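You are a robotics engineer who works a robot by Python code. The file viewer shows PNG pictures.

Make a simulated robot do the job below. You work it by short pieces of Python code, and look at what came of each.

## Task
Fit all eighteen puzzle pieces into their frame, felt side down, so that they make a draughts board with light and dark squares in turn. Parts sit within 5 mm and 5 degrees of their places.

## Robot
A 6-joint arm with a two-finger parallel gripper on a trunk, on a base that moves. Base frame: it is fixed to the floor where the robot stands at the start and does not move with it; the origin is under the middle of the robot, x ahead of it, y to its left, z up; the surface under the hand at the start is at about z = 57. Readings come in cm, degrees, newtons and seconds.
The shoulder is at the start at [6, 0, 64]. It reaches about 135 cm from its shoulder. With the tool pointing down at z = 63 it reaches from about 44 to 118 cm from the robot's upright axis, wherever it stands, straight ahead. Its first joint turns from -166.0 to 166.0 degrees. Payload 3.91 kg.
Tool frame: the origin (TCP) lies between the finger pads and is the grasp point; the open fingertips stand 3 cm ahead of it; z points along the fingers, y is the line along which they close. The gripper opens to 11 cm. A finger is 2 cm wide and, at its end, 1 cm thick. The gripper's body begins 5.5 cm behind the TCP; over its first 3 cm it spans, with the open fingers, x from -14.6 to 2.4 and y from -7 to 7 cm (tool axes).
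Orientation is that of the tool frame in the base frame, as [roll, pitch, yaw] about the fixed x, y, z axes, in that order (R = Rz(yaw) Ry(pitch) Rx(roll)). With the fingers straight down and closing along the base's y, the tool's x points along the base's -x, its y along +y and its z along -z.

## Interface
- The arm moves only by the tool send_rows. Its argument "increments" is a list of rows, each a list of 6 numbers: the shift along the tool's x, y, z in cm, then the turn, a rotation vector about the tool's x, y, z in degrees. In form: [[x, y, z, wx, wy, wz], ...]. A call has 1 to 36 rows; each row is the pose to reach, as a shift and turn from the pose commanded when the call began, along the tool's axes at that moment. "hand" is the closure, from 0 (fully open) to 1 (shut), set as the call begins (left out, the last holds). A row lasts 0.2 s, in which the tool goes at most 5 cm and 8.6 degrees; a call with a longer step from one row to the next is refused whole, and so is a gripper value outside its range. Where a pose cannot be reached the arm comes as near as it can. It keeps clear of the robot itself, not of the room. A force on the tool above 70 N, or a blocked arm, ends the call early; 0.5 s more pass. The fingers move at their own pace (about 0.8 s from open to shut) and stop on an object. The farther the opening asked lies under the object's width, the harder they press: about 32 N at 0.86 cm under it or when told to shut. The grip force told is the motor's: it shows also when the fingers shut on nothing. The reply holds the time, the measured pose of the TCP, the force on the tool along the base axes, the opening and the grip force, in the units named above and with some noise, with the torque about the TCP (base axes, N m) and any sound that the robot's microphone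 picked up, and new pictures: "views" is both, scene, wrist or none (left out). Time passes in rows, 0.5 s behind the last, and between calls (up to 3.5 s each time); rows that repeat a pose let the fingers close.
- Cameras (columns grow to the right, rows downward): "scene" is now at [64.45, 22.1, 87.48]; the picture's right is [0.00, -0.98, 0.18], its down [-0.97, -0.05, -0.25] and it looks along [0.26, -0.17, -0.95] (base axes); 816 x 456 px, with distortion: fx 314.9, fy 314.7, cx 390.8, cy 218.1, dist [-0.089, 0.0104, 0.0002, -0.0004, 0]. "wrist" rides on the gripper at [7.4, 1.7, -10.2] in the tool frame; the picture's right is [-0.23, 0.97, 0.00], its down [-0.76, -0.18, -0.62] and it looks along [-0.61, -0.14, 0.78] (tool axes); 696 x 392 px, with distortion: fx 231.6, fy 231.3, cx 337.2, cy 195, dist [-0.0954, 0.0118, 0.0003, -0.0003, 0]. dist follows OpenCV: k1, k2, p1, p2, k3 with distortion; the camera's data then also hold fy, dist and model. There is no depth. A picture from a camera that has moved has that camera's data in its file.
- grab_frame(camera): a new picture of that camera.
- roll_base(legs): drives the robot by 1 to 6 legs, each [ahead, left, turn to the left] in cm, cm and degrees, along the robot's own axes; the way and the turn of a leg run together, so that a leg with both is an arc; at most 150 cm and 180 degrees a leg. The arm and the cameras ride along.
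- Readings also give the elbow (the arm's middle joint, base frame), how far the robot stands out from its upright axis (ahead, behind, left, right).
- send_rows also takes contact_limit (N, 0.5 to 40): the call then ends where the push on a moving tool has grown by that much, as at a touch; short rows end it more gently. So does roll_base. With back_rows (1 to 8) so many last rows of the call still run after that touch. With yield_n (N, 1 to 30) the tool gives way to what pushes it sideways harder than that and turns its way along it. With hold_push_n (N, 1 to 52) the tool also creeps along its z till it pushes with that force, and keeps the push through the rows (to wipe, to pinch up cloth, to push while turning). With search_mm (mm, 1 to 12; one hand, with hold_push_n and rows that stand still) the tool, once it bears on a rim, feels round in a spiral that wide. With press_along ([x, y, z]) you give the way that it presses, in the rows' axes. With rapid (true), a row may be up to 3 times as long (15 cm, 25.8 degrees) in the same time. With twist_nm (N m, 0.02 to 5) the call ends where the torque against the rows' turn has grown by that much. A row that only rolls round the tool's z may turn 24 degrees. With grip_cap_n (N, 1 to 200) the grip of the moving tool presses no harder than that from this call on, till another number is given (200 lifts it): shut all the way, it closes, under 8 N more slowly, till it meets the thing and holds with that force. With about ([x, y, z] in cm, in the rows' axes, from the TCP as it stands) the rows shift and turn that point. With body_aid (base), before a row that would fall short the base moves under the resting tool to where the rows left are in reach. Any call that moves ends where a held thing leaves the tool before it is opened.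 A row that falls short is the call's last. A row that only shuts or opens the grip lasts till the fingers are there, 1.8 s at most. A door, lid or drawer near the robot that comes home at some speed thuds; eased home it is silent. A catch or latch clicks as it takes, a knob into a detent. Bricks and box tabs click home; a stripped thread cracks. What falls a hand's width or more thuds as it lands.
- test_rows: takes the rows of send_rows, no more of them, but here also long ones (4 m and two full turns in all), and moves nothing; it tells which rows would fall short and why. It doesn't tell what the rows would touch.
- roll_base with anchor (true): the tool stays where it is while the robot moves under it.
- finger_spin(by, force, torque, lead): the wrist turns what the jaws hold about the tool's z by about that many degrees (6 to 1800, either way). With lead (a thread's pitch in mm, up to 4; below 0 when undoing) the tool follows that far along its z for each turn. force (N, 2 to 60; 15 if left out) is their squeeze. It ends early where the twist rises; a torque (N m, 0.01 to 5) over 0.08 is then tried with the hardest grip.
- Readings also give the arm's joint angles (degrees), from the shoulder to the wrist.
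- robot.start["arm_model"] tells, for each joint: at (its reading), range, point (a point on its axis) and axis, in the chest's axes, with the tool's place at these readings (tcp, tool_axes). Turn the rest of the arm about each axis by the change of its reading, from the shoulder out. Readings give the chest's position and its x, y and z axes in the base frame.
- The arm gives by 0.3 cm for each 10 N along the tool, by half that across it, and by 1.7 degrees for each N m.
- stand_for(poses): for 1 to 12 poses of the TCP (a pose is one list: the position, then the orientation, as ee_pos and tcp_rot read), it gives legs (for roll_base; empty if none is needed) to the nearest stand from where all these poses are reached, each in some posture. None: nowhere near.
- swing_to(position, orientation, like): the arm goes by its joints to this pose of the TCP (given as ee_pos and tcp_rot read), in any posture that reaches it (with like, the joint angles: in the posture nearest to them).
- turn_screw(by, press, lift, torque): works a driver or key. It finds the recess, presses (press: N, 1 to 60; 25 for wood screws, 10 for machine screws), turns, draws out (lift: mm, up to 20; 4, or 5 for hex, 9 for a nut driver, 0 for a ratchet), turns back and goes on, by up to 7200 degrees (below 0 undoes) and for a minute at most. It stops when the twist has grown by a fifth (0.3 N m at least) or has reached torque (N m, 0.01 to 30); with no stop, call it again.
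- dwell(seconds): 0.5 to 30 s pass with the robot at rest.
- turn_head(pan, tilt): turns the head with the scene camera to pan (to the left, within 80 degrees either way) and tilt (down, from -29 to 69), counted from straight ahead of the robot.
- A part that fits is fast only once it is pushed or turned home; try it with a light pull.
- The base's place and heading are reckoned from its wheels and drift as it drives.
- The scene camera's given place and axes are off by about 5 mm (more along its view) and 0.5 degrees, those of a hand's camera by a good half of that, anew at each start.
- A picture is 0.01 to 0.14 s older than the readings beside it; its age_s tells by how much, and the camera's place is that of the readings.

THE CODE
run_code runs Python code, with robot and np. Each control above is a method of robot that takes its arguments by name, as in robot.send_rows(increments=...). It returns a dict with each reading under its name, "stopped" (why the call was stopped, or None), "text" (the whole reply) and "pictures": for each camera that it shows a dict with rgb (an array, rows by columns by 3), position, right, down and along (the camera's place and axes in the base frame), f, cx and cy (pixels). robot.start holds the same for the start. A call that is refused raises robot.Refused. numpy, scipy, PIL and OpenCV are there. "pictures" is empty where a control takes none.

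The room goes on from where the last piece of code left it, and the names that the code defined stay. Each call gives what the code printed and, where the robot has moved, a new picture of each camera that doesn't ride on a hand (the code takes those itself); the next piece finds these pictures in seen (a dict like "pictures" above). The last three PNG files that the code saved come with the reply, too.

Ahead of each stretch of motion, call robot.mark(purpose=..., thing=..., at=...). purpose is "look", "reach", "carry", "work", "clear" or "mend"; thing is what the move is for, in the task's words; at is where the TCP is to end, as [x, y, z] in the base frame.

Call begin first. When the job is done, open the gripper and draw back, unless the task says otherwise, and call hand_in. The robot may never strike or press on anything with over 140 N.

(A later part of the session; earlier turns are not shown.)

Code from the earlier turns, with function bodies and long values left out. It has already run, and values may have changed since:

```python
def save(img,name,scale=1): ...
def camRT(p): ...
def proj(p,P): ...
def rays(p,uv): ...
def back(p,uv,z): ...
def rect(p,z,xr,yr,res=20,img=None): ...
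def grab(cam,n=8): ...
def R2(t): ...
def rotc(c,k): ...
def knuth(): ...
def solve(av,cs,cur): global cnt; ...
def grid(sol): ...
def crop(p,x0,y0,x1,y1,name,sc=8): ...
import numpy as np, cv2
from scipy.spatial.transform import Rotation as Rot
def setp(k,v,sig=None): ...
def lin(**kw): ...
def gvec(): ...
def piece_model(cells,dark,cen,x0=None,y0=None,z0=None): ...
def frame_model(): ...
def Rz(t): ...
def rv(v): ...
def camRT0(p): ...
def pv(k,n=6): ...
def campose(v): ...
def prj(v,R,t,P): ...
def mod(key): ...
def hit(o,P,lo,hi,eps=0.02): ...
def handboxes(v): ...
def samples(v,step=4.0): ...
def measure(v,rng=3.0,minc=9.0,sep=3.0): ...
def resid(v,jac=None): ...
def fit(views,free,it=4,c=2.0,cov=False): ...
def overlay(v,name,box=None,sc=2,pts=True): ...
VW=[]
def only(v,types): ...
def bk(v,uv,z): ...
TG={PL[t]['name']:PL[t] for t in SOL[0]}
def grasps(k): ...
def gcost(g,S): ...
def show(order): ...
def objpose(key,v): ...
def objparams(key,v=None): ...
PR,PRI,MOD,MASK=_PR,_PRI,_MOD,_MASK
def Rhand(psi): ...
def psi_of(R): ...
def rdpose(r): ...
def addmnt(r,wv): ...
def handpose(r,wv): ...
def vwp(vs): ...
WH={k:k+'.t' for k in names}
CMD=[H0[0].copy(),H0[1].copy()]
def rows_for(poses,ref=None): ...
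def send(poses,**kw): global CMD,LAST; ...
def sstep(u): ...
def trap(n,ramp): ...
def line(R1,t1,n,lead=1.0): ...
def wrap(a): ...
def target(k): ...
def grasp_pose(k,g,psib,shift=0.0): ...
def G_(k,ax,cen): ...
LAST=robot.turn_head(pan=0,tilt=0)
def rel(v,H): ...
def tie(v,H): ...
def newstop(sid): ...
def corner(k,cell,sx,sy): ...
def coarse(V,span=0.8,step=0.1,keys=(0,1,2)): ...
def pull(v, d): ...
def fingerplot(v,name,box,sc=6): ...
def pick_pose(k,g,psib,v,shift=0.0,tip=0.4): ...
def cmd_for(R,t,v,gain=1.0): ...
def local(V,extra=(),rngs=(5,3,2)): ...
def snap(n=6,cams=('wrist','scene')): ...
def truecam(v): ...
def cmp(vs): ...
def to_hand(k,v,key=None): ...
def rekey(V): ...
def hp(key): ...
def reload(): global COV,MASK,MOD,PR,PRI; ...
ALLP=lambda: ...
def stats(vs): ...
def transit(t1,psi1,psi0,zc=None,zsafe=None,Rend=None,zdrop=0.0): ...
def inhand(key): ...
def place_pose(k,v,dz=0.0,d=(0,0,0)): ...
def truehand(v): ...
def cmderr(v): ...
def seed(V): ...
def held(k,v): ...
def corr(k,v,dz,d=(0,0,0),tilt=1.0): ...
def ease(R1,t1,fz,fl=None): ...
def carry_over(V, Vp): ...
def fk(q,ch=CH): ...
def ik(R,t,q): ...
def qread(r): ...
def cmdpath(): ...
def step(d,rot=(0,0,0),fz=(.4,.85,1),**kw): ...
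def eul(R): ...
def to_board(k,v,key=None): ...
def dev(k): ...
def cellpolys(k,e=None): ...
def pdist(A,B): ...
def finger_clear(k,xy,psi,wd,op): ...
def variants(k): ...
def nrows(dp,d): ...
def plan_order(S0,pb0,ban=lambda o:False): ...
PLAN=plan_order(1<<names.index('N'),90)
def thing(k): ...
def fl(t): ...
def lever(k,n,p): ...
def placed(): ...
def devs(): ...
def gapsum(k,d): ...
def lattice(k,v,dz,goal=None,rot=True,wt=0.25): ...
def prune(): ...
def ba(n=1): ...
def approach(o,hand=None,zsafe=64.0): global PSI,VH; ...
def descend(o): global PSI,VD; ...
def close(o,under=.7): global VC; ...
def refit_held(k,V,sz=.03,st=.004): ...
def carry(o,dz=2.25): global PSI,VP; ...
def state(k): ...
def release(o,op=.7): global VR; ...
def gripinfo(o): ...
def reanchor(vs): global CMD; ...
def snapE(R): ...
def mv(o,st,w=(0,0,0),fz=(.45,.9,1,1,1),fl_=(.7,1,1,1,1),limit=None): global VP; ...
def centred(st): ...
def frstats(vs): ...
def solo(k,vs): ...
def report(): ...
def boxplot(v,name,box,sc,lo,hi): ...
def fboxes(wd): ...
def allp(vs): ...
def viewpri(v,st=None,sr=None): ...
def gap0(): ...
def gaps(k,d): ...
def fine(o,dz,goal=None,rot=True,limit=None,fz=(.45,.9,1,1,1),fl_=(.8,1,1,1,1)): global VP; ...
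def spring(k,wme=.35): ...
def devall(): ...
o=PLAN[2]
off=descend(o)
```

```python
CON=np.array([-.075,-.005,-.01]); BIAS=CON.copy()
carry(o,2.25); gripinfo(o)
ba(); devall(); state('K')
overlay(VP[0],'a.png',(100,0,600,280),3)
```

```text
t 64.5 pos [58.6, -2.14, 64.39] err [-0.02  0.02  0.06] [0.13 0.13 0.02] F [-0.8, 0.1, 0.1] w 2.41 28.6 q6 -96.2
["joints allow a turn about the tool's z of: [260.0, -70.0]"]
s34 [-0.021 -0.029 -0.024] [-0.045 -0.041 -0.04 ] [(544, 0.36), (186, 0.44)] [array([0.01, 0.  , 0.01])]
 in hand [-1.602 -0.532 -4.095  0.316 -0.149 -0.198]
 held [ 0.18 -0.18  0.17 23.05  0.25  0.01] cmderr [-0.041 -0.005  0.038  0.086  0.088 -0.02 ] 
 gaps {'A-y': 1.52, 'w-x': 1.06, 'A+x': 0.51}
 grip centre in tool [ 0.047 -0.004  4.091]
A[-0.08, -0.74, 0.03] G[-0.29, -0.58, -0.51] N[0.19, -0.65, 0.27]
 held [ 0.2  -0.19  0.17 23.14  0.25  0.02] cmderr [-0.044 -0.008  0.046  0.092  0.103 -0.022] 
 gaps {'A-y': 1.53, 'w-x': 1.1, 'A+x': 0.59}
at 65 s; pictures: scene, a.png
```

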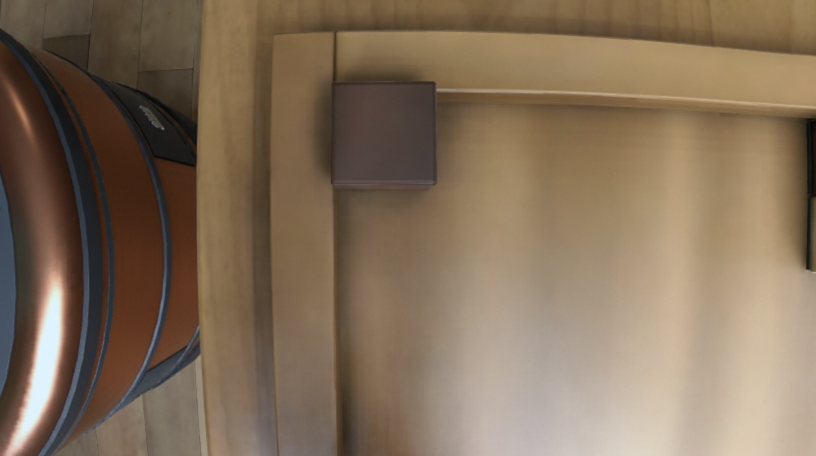

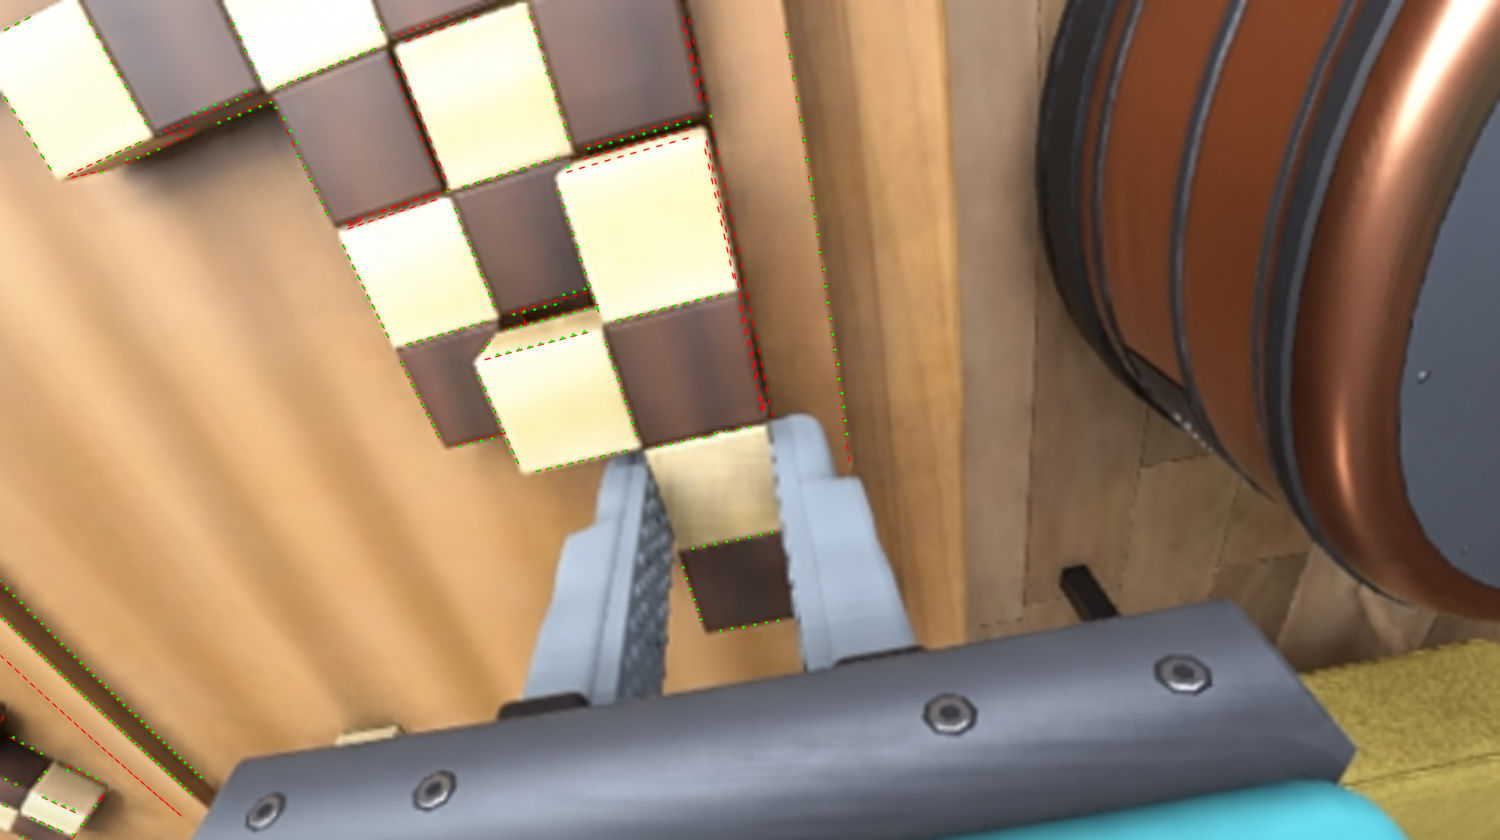

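```python
def lattice(k,v,dz,goal=None,rot=True,wt=1.0):
    import itertools
    d0,Hs=spring(k); d0=d0 if goal is None else np.array(goal,float)
    Rf,tf=objpose('fr',v); Rm,tm=v['hand']; Rl,tl=inhand(WH[k]); cen=np.r_[(TG[k]['cells'].mean(0)-4.5)*PR['a'],PR['ft']]; best=None
    for n in itertools.product(*[range(-3,4)]*2,range(-4,5)) if rot else [(0,0,0)]:
        w_=np.radians(np.array(n)*.5); R=Rm@rv(w_)
        e=np.degrees(Rot.from_matrix(Rf.T@R@Rl@Rz(-TG[k]['q']*np.pi/2)).as_rotvec())
        c=(e[2]-d0[2])**2+e[0]**2+e[1]**2+.04*np.abs(n[:2]).sum()+.02*abs(n[2])
        if best is None or c<best[0]: best=(c,w_,e,R)
    c,w_,e,R=best; xy=d0[:2]-(np.linalg.solve(Hs[:2,:2],Hs[:2,2])*(e[2]-d0[2]) if goal is None else 0)
    st=Rf@(np.r_[xy/10,dz]-(Rf.T@(tm+R@tl-tf)-cen)); print(' goal',d0.round(2),'step',st.round(3),np.degrees(w_).round(1),'-> expect',np.r_[xy,e[2],dz*10,e[:2]].round(2))
    return CMD[0]@rv(w_),CMD[1]+st
h=fine(o,0.42,limit=3,fz=(.05,.2,.4,.62,.84,.97,1,1,1),fl_=(1,)*9)
```

```text
goal [-0.2  -0.79  0.19] step [-0.037 -0.061 -1.894] [0. 0. 0.] -> expect [-0.21 -0.79  0.17  4.2   0.25  0.02]
t 66.5 pos [58.58, -2.32, 62.46] err [-0.03 -0.09 -0.03] [0.13 0.13 0.02] F [0.2, 0.5, -0.5] w 2.41 28.4 q6 -96.3
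['mean force: [-0.19, -0.01, -0.39]', "joints allow a turn about the tool's z of: [270.0, -70.0]"]
s35 [-0.035  0.098  0.026] [-0.059 -0.049 -0.029] [(495, 0.35), (110, 0.68)] [array([ 0.01, -0.  ,  0.02])]
 held [-0.13 -0.68  0.18  4.27  0.23  0.  ] cmderr [-0.069  0.006 -0.003  0.073  0.08  -0.009] 
 gaps {'A-y': 1.04, 'w-x': 0.76, 'A+x': 0.91}
 wanted [-0.04 -0.06 -1.89] went [-0.031 -0.05  -1.888] [ 0.02  0.02 -0.01]
at 67 s; pictures: scene
```

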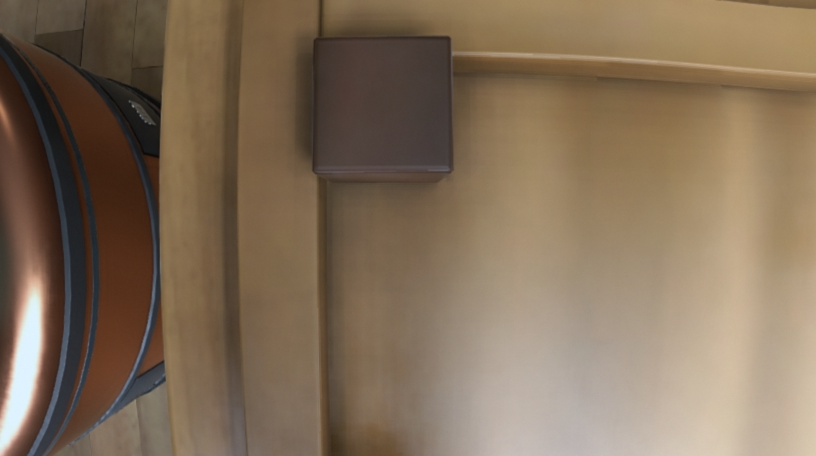

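```python
def setdown(o,dxy=(0,0),dz=0.0):
    h=held(o['k'],VP[0]); d=R2(PR['fr2'])@np.array(dxy,float)/10
    return mv(o,(d[0],d[1],(dz-h[3])/10),fz=(.35,.8,.97,1,1),fl_=(1,)*5,limit=4)
h=setdown(o)
if h[3]<.6 and min(gapsum('K',h[:3]).values())>.2:
    release(o); ba(); devall()
    o=PLAN[3]; print(o['k'],o['cat']); approach(o); overlay(VH[0],'a.png')
```

```text
t 67.7 pos [58.64, -2.18, 62.18] err [0.03 0.05 0.12] [0.13 0.13 0.02] F [-0.4, 0.1, -0.2] w 2.41 28.5 q6 -96.3
["joints allow a turn about the tool's z of: [270.0, -70.0]"]
s36 [-0.082 -0.057 -0.059] [-0.036 -0.029 -0.041] [(467, 0.35), (117, 0.74)] [array([ 0.01, -0.01,  0.  ])]
 held [-0.02 -0.83  0.17  0.61  0.25  0.02] cmderr [-0.056 -0.009  0.058  0.096  0.1   -0.021] 
 gaps {'A-y': 0.89, 'w-x': 0.88, 'A+x': 0.81}
 told [ 0.     0.    -0.427] (0, 0, 0) went [ 0.013 -0.015 -0.365] [-0.02 -0.02  0.01] [2.5, 8.9, 0.0, 131.2, 0.1, 39.9, -96.3]
at 68 s; pictures: scene
```

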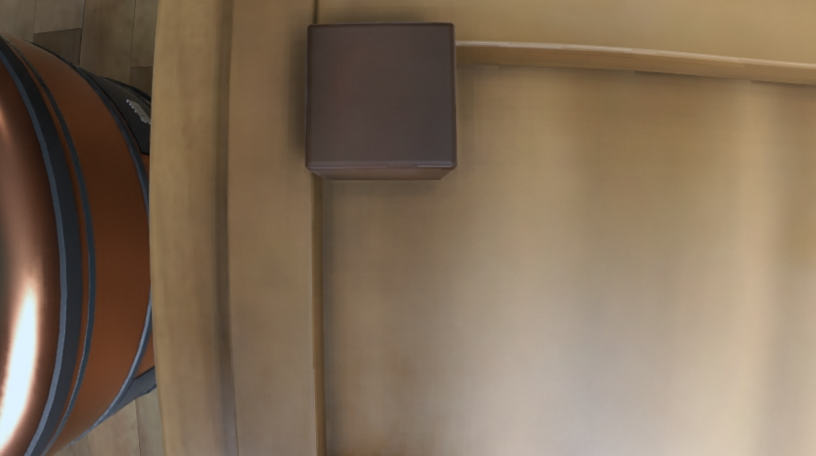

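```python
release(o); ba(); devall()
o=PLAN[3]; print(o['k'],o['cat']); approach(o); overlay(VH[0],'a.png')
```

```text
t 68.4 pos [58.57, -2.27, 62.06] err [-0.04 -0.04 -0.  ] [0.13 0.13 0.02] F [0.7, 0.7, 1.6] w 3.24 0.2 q6 -96.3
['mean force: [0.03, -0.18, -0.26]', "joints allow a turn about the tool's z of: [270.0, -70.0]"]
s37 [0.049 0.029 0.034] [-0.051  0.014 -0.031] [(467, 0.36), (115, 0.74)] [array([ 0.01, -0.01,  0.02])]
 placed [ 0.08 -1.    0.14] {'A-y': 0.73, 'w-x': 1.01, 'A+x': 0.73}
A[-0.01, -0.74, 0.12] G[-0.26, -0.59, -0.51] K[0.13, -0.95, 0.12] N[0.25, -0.67, 0.32]
H 0
t 72.2 pos [93.42, -23.39, 63.76] err [-0.08 -0.04 -0.07] [-0.16  0.01  0.02] F [0.6, 0.4, -0.2] w 3.24 0.0 q6 -108.2
["joints allow a turn about the tool's z of: [280.0, -60.0]"]
s38 [-0.005 -0.022  0.021] [ 0.081 -0.053 -0.027] [(684, 0.39), (208, 0.6)] [array([-0.  , -0.  ,  0.02])]
s38 [-0.008 -0.019  0.014] [ 0.078 -0.043 -0.025] [(684, 0.38), (208, 0.6)] [array([ 0.  , -0.01,  0.02])]
cmderr [-0.088 -0.063 -0.054 -0.083 -0.032 -0.005]
at 72 s; pictures: scene, a.png
```

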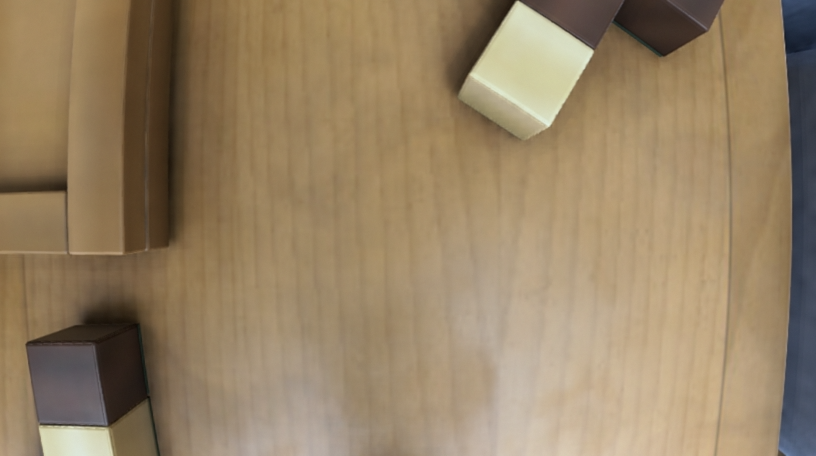

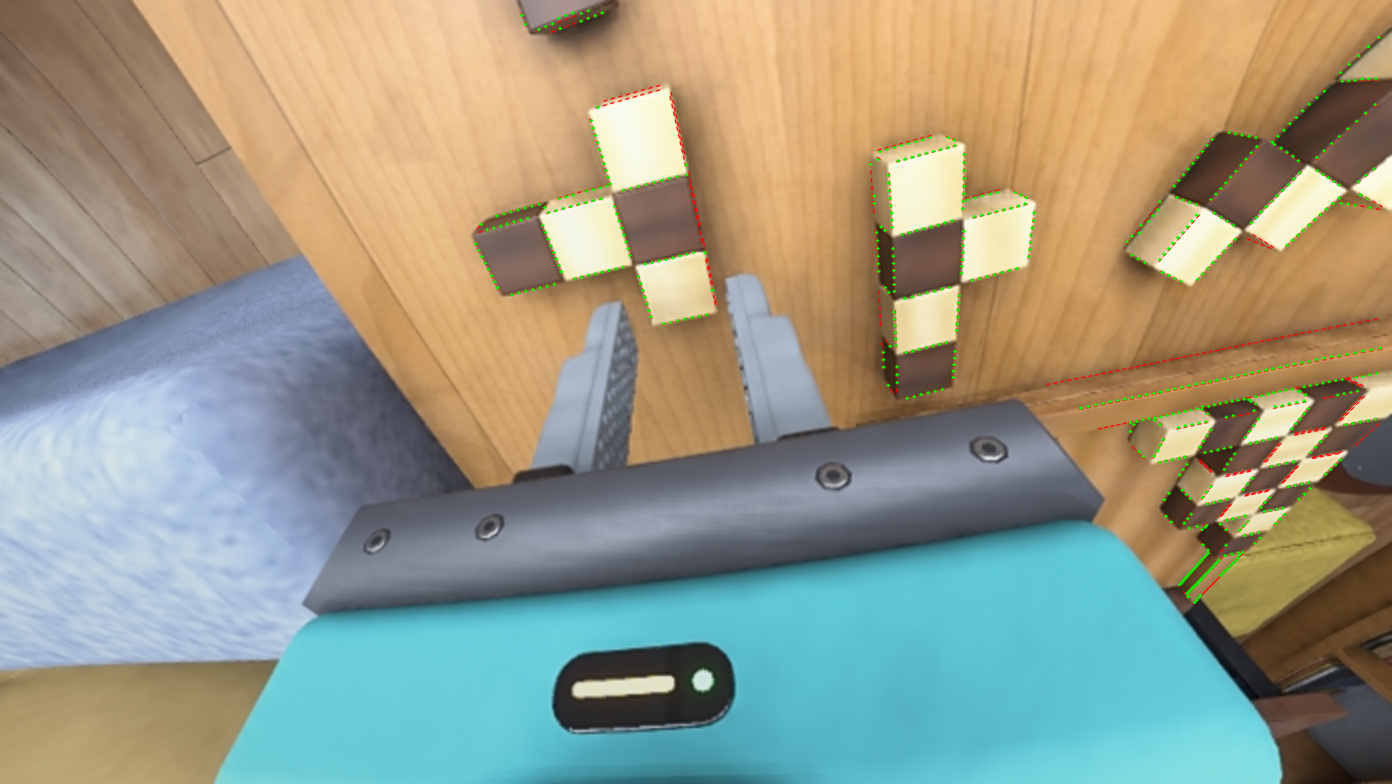

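```python
def pick(o,under=.75):
    off=descend(o)
    ok=abs(off[0])<.2 and abs(off[1])<.3 and abs(off[2])<.18
    if ok:
        close(o,under); p=gripinfo(o); ok=abs(LAST['grip_width']-o['wd'])<.2 and LAST['finger_force']>15 and abs(p[1])<.15
    return ok
if pick(o):
    carry(o,2.25); gripinfo(o); ba(); devall(); state(o['k'])
overlay(VW[-2],'a.png',(100,0,600,280),3)
```

```text
step [-0.   0.  -3.6] [ 0.  -0.  -0.5]
t 74.1 pos [93.47, -23.38, 60.17] err [-0.03 -0.03 -0.06] [0.04 0.02 0.12] F [-0.6, -0.1, 0.7] w 3.91 0.1 q6 -108.7
["joints allow a turn about the tool's z of: [280.0, -60.0]"]
s39 [ 0.001 -0.008  0.038] [-0.043  0.04  -0.111] [(614, 0.41), (43, 0.61)] [array([ 0.02, -0.01,  0.02])]
 off (tool axes) [-0.03  0.06  0.04] [ 0.14 -0.04  0.11]
t 74.7 pos [93.43, -23.34, 60.18] err [-0.07  0.01 -0.05] [0.13 0.13 0.12] F [-0.1, -0.3, -0.2] w 2.41 22.8 q6 -108.8
['mean force: [0.29, -0.03, -0.17]', "joints allow a turn about the tool's z of: [280.0, -60.0]"]
s40 [ 0.005 -0.017  0.037] [-0.07   0.019 -0.111] [(611, 0.4), (47, 0.65)] [array([ 0.02, -0.  ,  0.02])]
 before [ -2.602  -1.585  -3.446 -90.109  -0.223   0.031] 
 in hand [ -2.569  -1.539  -3.447 -90.034  -0.218   0.013]
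 grip centre in tool [-0.031  0.019  3.453]
t 79.7 pos [63.52, 3.33, 63.69] err [0.08 0.05 0.03] [0.02 0.06 0.02] F [-0.6, -0.6, -0.8] w 2.41 22.2 q6 -0.6
["joints allow a turn about the tool's z of: [170.0, -170.0]"]
s41 [-0.084 -0.048  0.006] [-0.148 -0.123  0.014] [(903, 0.43), (188, 0.57)] [array([ 0.  , -0.02, -0.  ])]
 in hand [ -2.547  -1.552  -3.456 -90.113  -0.046  -0.111]
 held [ 1.01 -0.21 -0.25 22.84 -0.1  -0.12] cmderr [-0.     0.002  0.032 -0.132 -0.062  0.034] 
 gaps {'w-x': 2.11, 'K-y': 1.64, 'K-x': 1.7}
 grip centre in tool [-0.055  0.002  3.452]
A[0.0, -0.85, 0.15] G[-0.25, -0.62, -0.49] K[0.15, -1.05, 0.06] N[0.25, -0.74, 0.33]
 held [ 1.   -0.26 -0.24 22.85 -0.1  -0.11] cmderr [ 0.008  0.003  0.034 -0.131 -0.048  0.042] 
 gaps {'w-x': 2.11, 'K-y': 1.74, 'K-x': 1.69}
at 80 s; pictures: scene, a.png
```

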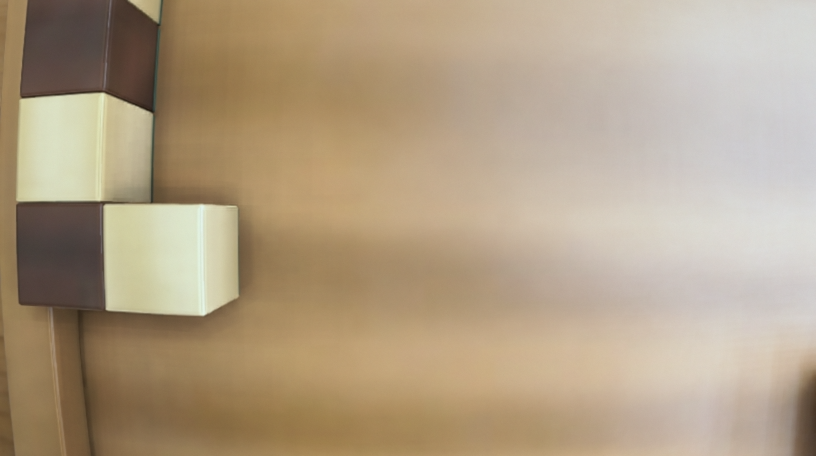

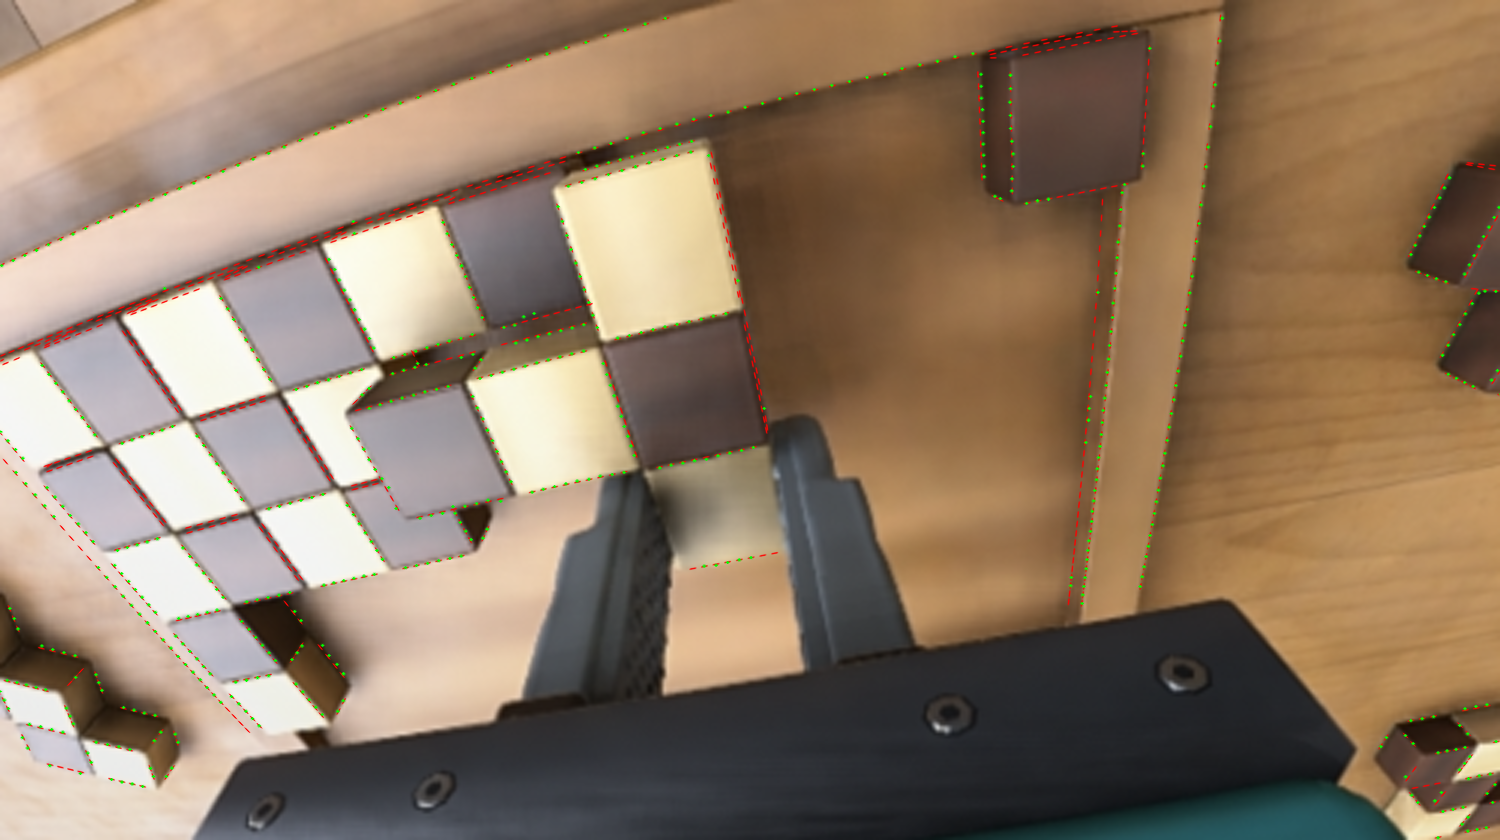

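```python
def insert(o,dz=0.3,**kw): return fine(o,dz,limit=3,fz=(.04,.17,.37,.6,.83,.97,1,1,1),fl_=(1,)*9,**kw)
def land(o,dz=-0.35):
    k=o['k']; h=held(k,VP[0]); d0,Hs=spring(k); xy=d0[:2]-np.linalg.solve(Hs[:2,:2],Hs[:2,2])*(h[2]-d0[2]); d=xy-h[:2]
    d=np.where(np.abs(d)>.25,d,0); return setdown(o,d,dz)
def nextpiece(i):
    global o
    o=PLAN[i]; print('next',o['k'],'cat',o['cat'])
    if o['cat']: o['tip']=1.05
    approach(o); overlay(VH[0],'a.png')
h=insert(o)
if not LAST['stopped'] and h[3]<5:
    h=land(o)
    if h[3]<.8 and min(gapsum(o['k'],h[:3]).values())>0:
        release(o); ba(); devall(); nextpiece(4)
```

```text
goal [-0.31 -0.55  0.25] step [-0.148 -0.012 -1.985] [ 0.   0.  -0.5] -> expect [-0.31 -0.55  0.26  3.   -0.1  -0.11]
t 81.7 pos [63.33, 3.29, 61.88] err [-0.04  0.01  0.16] [0.02 0.06 0.02] F [0.1, 0.6, 0.6] w 2.41 22.5 q6 -1.1
['mean force: [0.56, 0.17, -0.19]', "joints allow a turn about the tool's z of: [170.0, -170.0]"]
s42 [ 0.021 -0.095 -0.088] [-0.134 -0.071  0.026] [(810, 0.41), (109, 0.7)] [array([ 0.  , -0.02, -0.  ])]
 held [ 0.13 -1.28  0.26  3.81 -0.09 -0.07] cmderr [-0.021 -0.081  0.069 -0.119 -0.009  0.046] 
 gaps {'w-x': 1.1, 'K-y': 0.65, 'K-x': 1.07}
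 wanted [-0.15 -0.01 -1.99] went [-0.093 -0.088 -1.906] [-0.01  0.04 -0.5 ]
t 82.9 pos [63.31, 3.22, 61.41] err [-0.01 -0.13  0.1 ] [0.02 0.06 0.02] F [0.1, -0.3, 1.0] w 2.41 22.9 q6 -1.1
["joints allow a turn about the tool's z of: [170.0, -170.0]"]
s43 [-0.036  0.06  -0.017] [-0.091 -0.083  0.022] [(769, 0.43), (82, 0.47)] [array([-0.  , -0.03, -0.01])]
 held [-0.58 -0.35  0.26 -0.21 -0.04 -0.09] cmderr [-0.049 -0.065  0.086 -0.076 -0.02   0.042] 
 gaps {'w-x': 0.39, 'K-y': 1.58, 'K-x': 0.36}
 told [-0.049  0.069 -0.416] (0, 0, 0) went [-0.077  0.085 -0.4  ] [-0.04 -0.01  0.  ] [-3.3, 13.1, 0.0, 126.2, 0.0, 40.5, -1.1]
t 83.5 pos [63.26, 3.22, 61.27] err [-0.06 -0.13 -0.04] [0.02 0.06 0.02] F [-0.3, 0.5, 0.2] w 3.23 0.0 q6 -1.1
['mean force: [0.21, -0.05, 0.87]', "joints allow a turn about the tool's z of: [170.0, -170.0]"]
s44 [-0.023  0.065 -0.005] [-0.1   -0.016  0.02 ] [(730, 0.42), (75, 0.48)] [array([ 0.  , -0.02, -0.02])]
 placed [-0.75 -0.26  0.18] {'w-x': 0.26, 'K-y': 1.73, 'K-x': 0.19}
A[0.06, -0.94, 0.12] G[-0.22, -0.63, -0.46] H[-0.71, -0.28, 0.18] K[0.15, -1.08, 0.12] N[0.28, -0.82, 0.35]
next Q cat 1
t 86.9 pos [57.8, 41.15, 63.79] err [-0.2  -0.02 -0.03] [0.02 0.06 0.22] F [-0.3, 0.7, 0.0] w 3.23 0.1 q6 37.8
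["joints allow a turn about the tool's z of: [130.0, -210.0]"]
s45 [ 0.072 -0.029  0.034] [-0.009 -0.018  0.021] [(514, 0.35), (472, 0.59)] [array([ 0.02,  0.01, -0.02])]
s45 [ 0.066 -0.027  0.029] [-0.019 -0.009  0.028] [(514, 0.34), (471, 0.59)] [array([ 0.02,  0.01, -0.01])]
cmderr [-0.132 -0.047 -0.002  0.001  0.051  0.248]
at 87 s; pictures: scene, a.png
```

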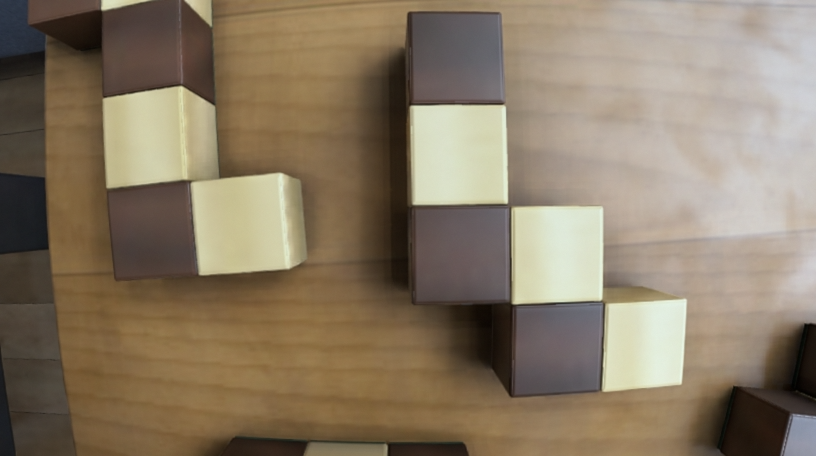

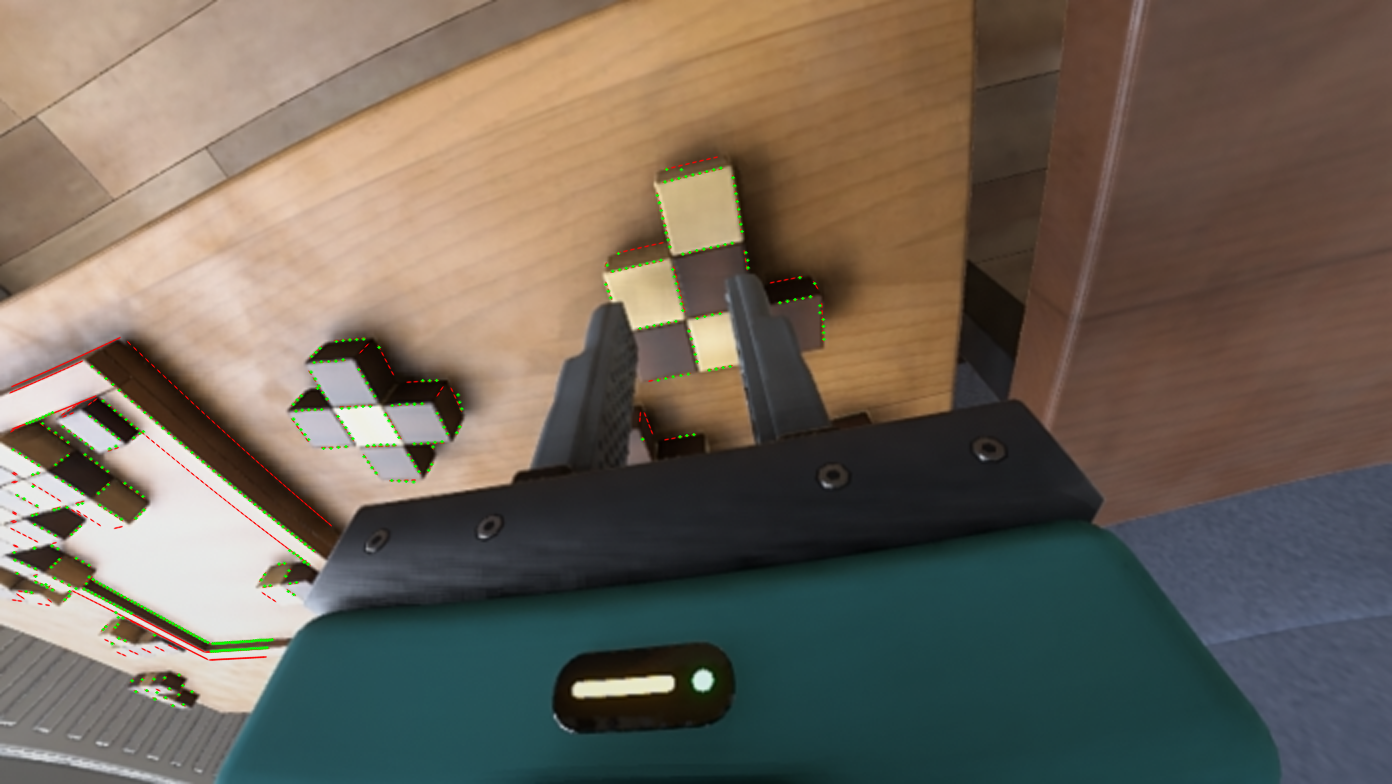

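```python
ba(); report(); solo('N',VW); print('G'); solo('G',VW); frstats([v for v in VW if v['cam']=='wrist'][8:])
```

```text
[0.41, 0.75, 0.4, 0.56, 0.39, 0.7, 0.38, 0.44, 0.4, 0.47, 0.34, 0.59]
fr0=70.1284(0.0260) fr1=-0.1291(0.0259) fr2=0.0696(0.0008) fw=13.0505(0.0111) fw2=13.0709(0.0111) fb=1.7044(0.0032) fh=2.0418(0.0040) ft=1.2074(0.0025) cu=-11.6960(0.0106) cv=11.7302(0.0107) a=2.5986(0.0022) g=0.0523(0.0007) h=1.7560(0.0027) rho=0.0465(0.0025) rhof=0.0072(0.0074) felt=-0.0046(0.0036) zt=56.7548(0.0204) scene_b=-0.0032(0.0058) wrist_b=0.0309(0.0031) scene_f=0.0004(0.0004) scene_cx=-0.6570(0.0855) scene_cy=-0.4679(0.0866) wrist_f=-0.0000(0.0003) wrist_cx=-0.3895(0.0492) wrist_cy=-0.5401(0.0721) scene_wx=0.1212(0.0148) scene_wy=-0.1384(0.0150)
scene [ 0.059 -0.072  0.896] [-0.478 -0.214 -0.066]
wrist [-0.173  0.058 -0.03 ] [0.189 0.019 0.064]
s14w 135 [ 0.23 -0.66  0.23]
s18w 97 [ 0.23 -0.79  0.41]
s19w 94 [ 0.24 -0.77  0.39]
s20w 95 [ 0.31 -0.77  0.11]
s21w 97 [ 0.31 -0.78  0.11]
s22w 91 [ 0.33 -0.88  0.35]
s23w 78 [ 0.35 -0.9   0.35]
s24w 66 [ 0.36 -0.82  0.15]
s25w 55 [ 0.23 -0.81  0.39]
s26w 52 [ 0.26 -0.81  0.38]
s34w 71 [ 0.3  -0.85  0.38]
s35w 79 [ 0.34 -0.87  0.42]
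s36w 81 [ 0.35 -0.86  0.42]
s37w 79 [ 0.33 -0.85  0.42]
s38w 65 [ 0.34 -0.85  0.32]
s39w 58 [ 0.25 -0.63  0.13]
s40w 59 [ 0.22 -0.7   0.29]
s41w 73 [ 0.27 -0.79  0.41]
s42w 55 [ 0.23 -0.73  0.88]
s43w 43 [ 0.23 -0.85  1.4 ]
s44w 40 [ 0.31 -0.84  1.64]
G
s30w 92 [-0.23 -0.64 -0.52]
s41s 166 [-0.23 -0.65 -0.46]
s42s 102 [-0.27 -0.6  -0.28]
s43s 82 [-0.24 -0.62 -0.41]
s44s 75 [-0.25 -0.61 -0.39]
5 (1, 0) sil 0 [0.05 0.04 0.07 0.23 0.08 0.09 0.04 0.11]
5 (1, 0) sil 1 [-0.1  -0.1  -0.11 -0.1  -0.03]
5 (-1, 0) sil 0 [-0.   -0.02 -0.03 -0.19 -0.23 -0.23 -0.04 -0.03 -0.04 -0.04 -0.07 -0.02 -0.04 -0.07 -0.1  -0.07 -0.07 -0.04 -0.08 -0.04 -0.04]
5 (0, 1) sil 0 [-0.08 -0.24 -0.41 -0.43]
5 (0, 1) sil 1 [-0.04 -0.06 -0.05 -0.15 -0.   -0.   -0.03 -0.04  0.01  0.01  0.    0.03 -0.01  0.13  0.13  0.11  0.11  0.12  0.14]
5 (0, -1) sil 0 [0.34 0.32 0.34 0.36 0.1  0.14 0.17 0.11]
5 (0, -1) sil 1 [0.02]
6 (1, 0) sil 1 [0.02 0.03 0.1  0.09 0.04 0.04 0.26 0.15 0.18]
6 (-1, 0) sil 1 [ 0.02  0.01  0.02 -0.09 -0.1  -0.03  0.03  0.05  0.08 -0.07  0.12  0.19  0.15  0.18  0.07  0.04  0.07  0.07 -0.12 -0.07 -0.07 -0.06]
6 (0, 1) sil 0 [-0.12]
6 (0, 1) sil 1 [-0.03 -0.04 -0.05 -0.05  0.1   0.08  0.03  0.06]
6 (0, -1) sil 0 [-0.09 -0.08 -0.08  0.07  0.38  0.4   0.39  0.41  0.43  0.42  0.46  0.48  0.49]
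6 (0, -1) sil 1 [ 0.03  0.03 -0.   -0.01 -0.04 -0.06 -0.2  -0.15]
7 (1, 0) sil 0 [ 0.02  0.01 -0.    0.13 -0.06 -0.08 -0.05 -0.05]
7 (-1, 0) sil 0 [ 0.19  0.21  0.19  0.02  0.01  0.    0.16  0.21  0.17  0.17 -0.05  0.01 -0.02 -0.05 -0.    0.02  0.16  0.1   0.14  0.14]
7 (0, 1) sil 0 [0.04]
7 (0, -1) sil 0 [-0.25 -0.29 -0.24 -0.19 -0.17 -0.26 -0.21 -0.23]
at 87 s; pictures: none, as the robot has not moved
```

```python
byid={v['id']:v for v in VW}
overlay(byid['s35s'],'a.png',(220,0,520,220),5); overlay(byid['s42s'],'b.png',(0,150,260,456),4); overlay(byid['s34w'],'c.png',(40,0,330,150),5)
```

```text
at 87 s; pictures: a.png, b.png, c.png
```

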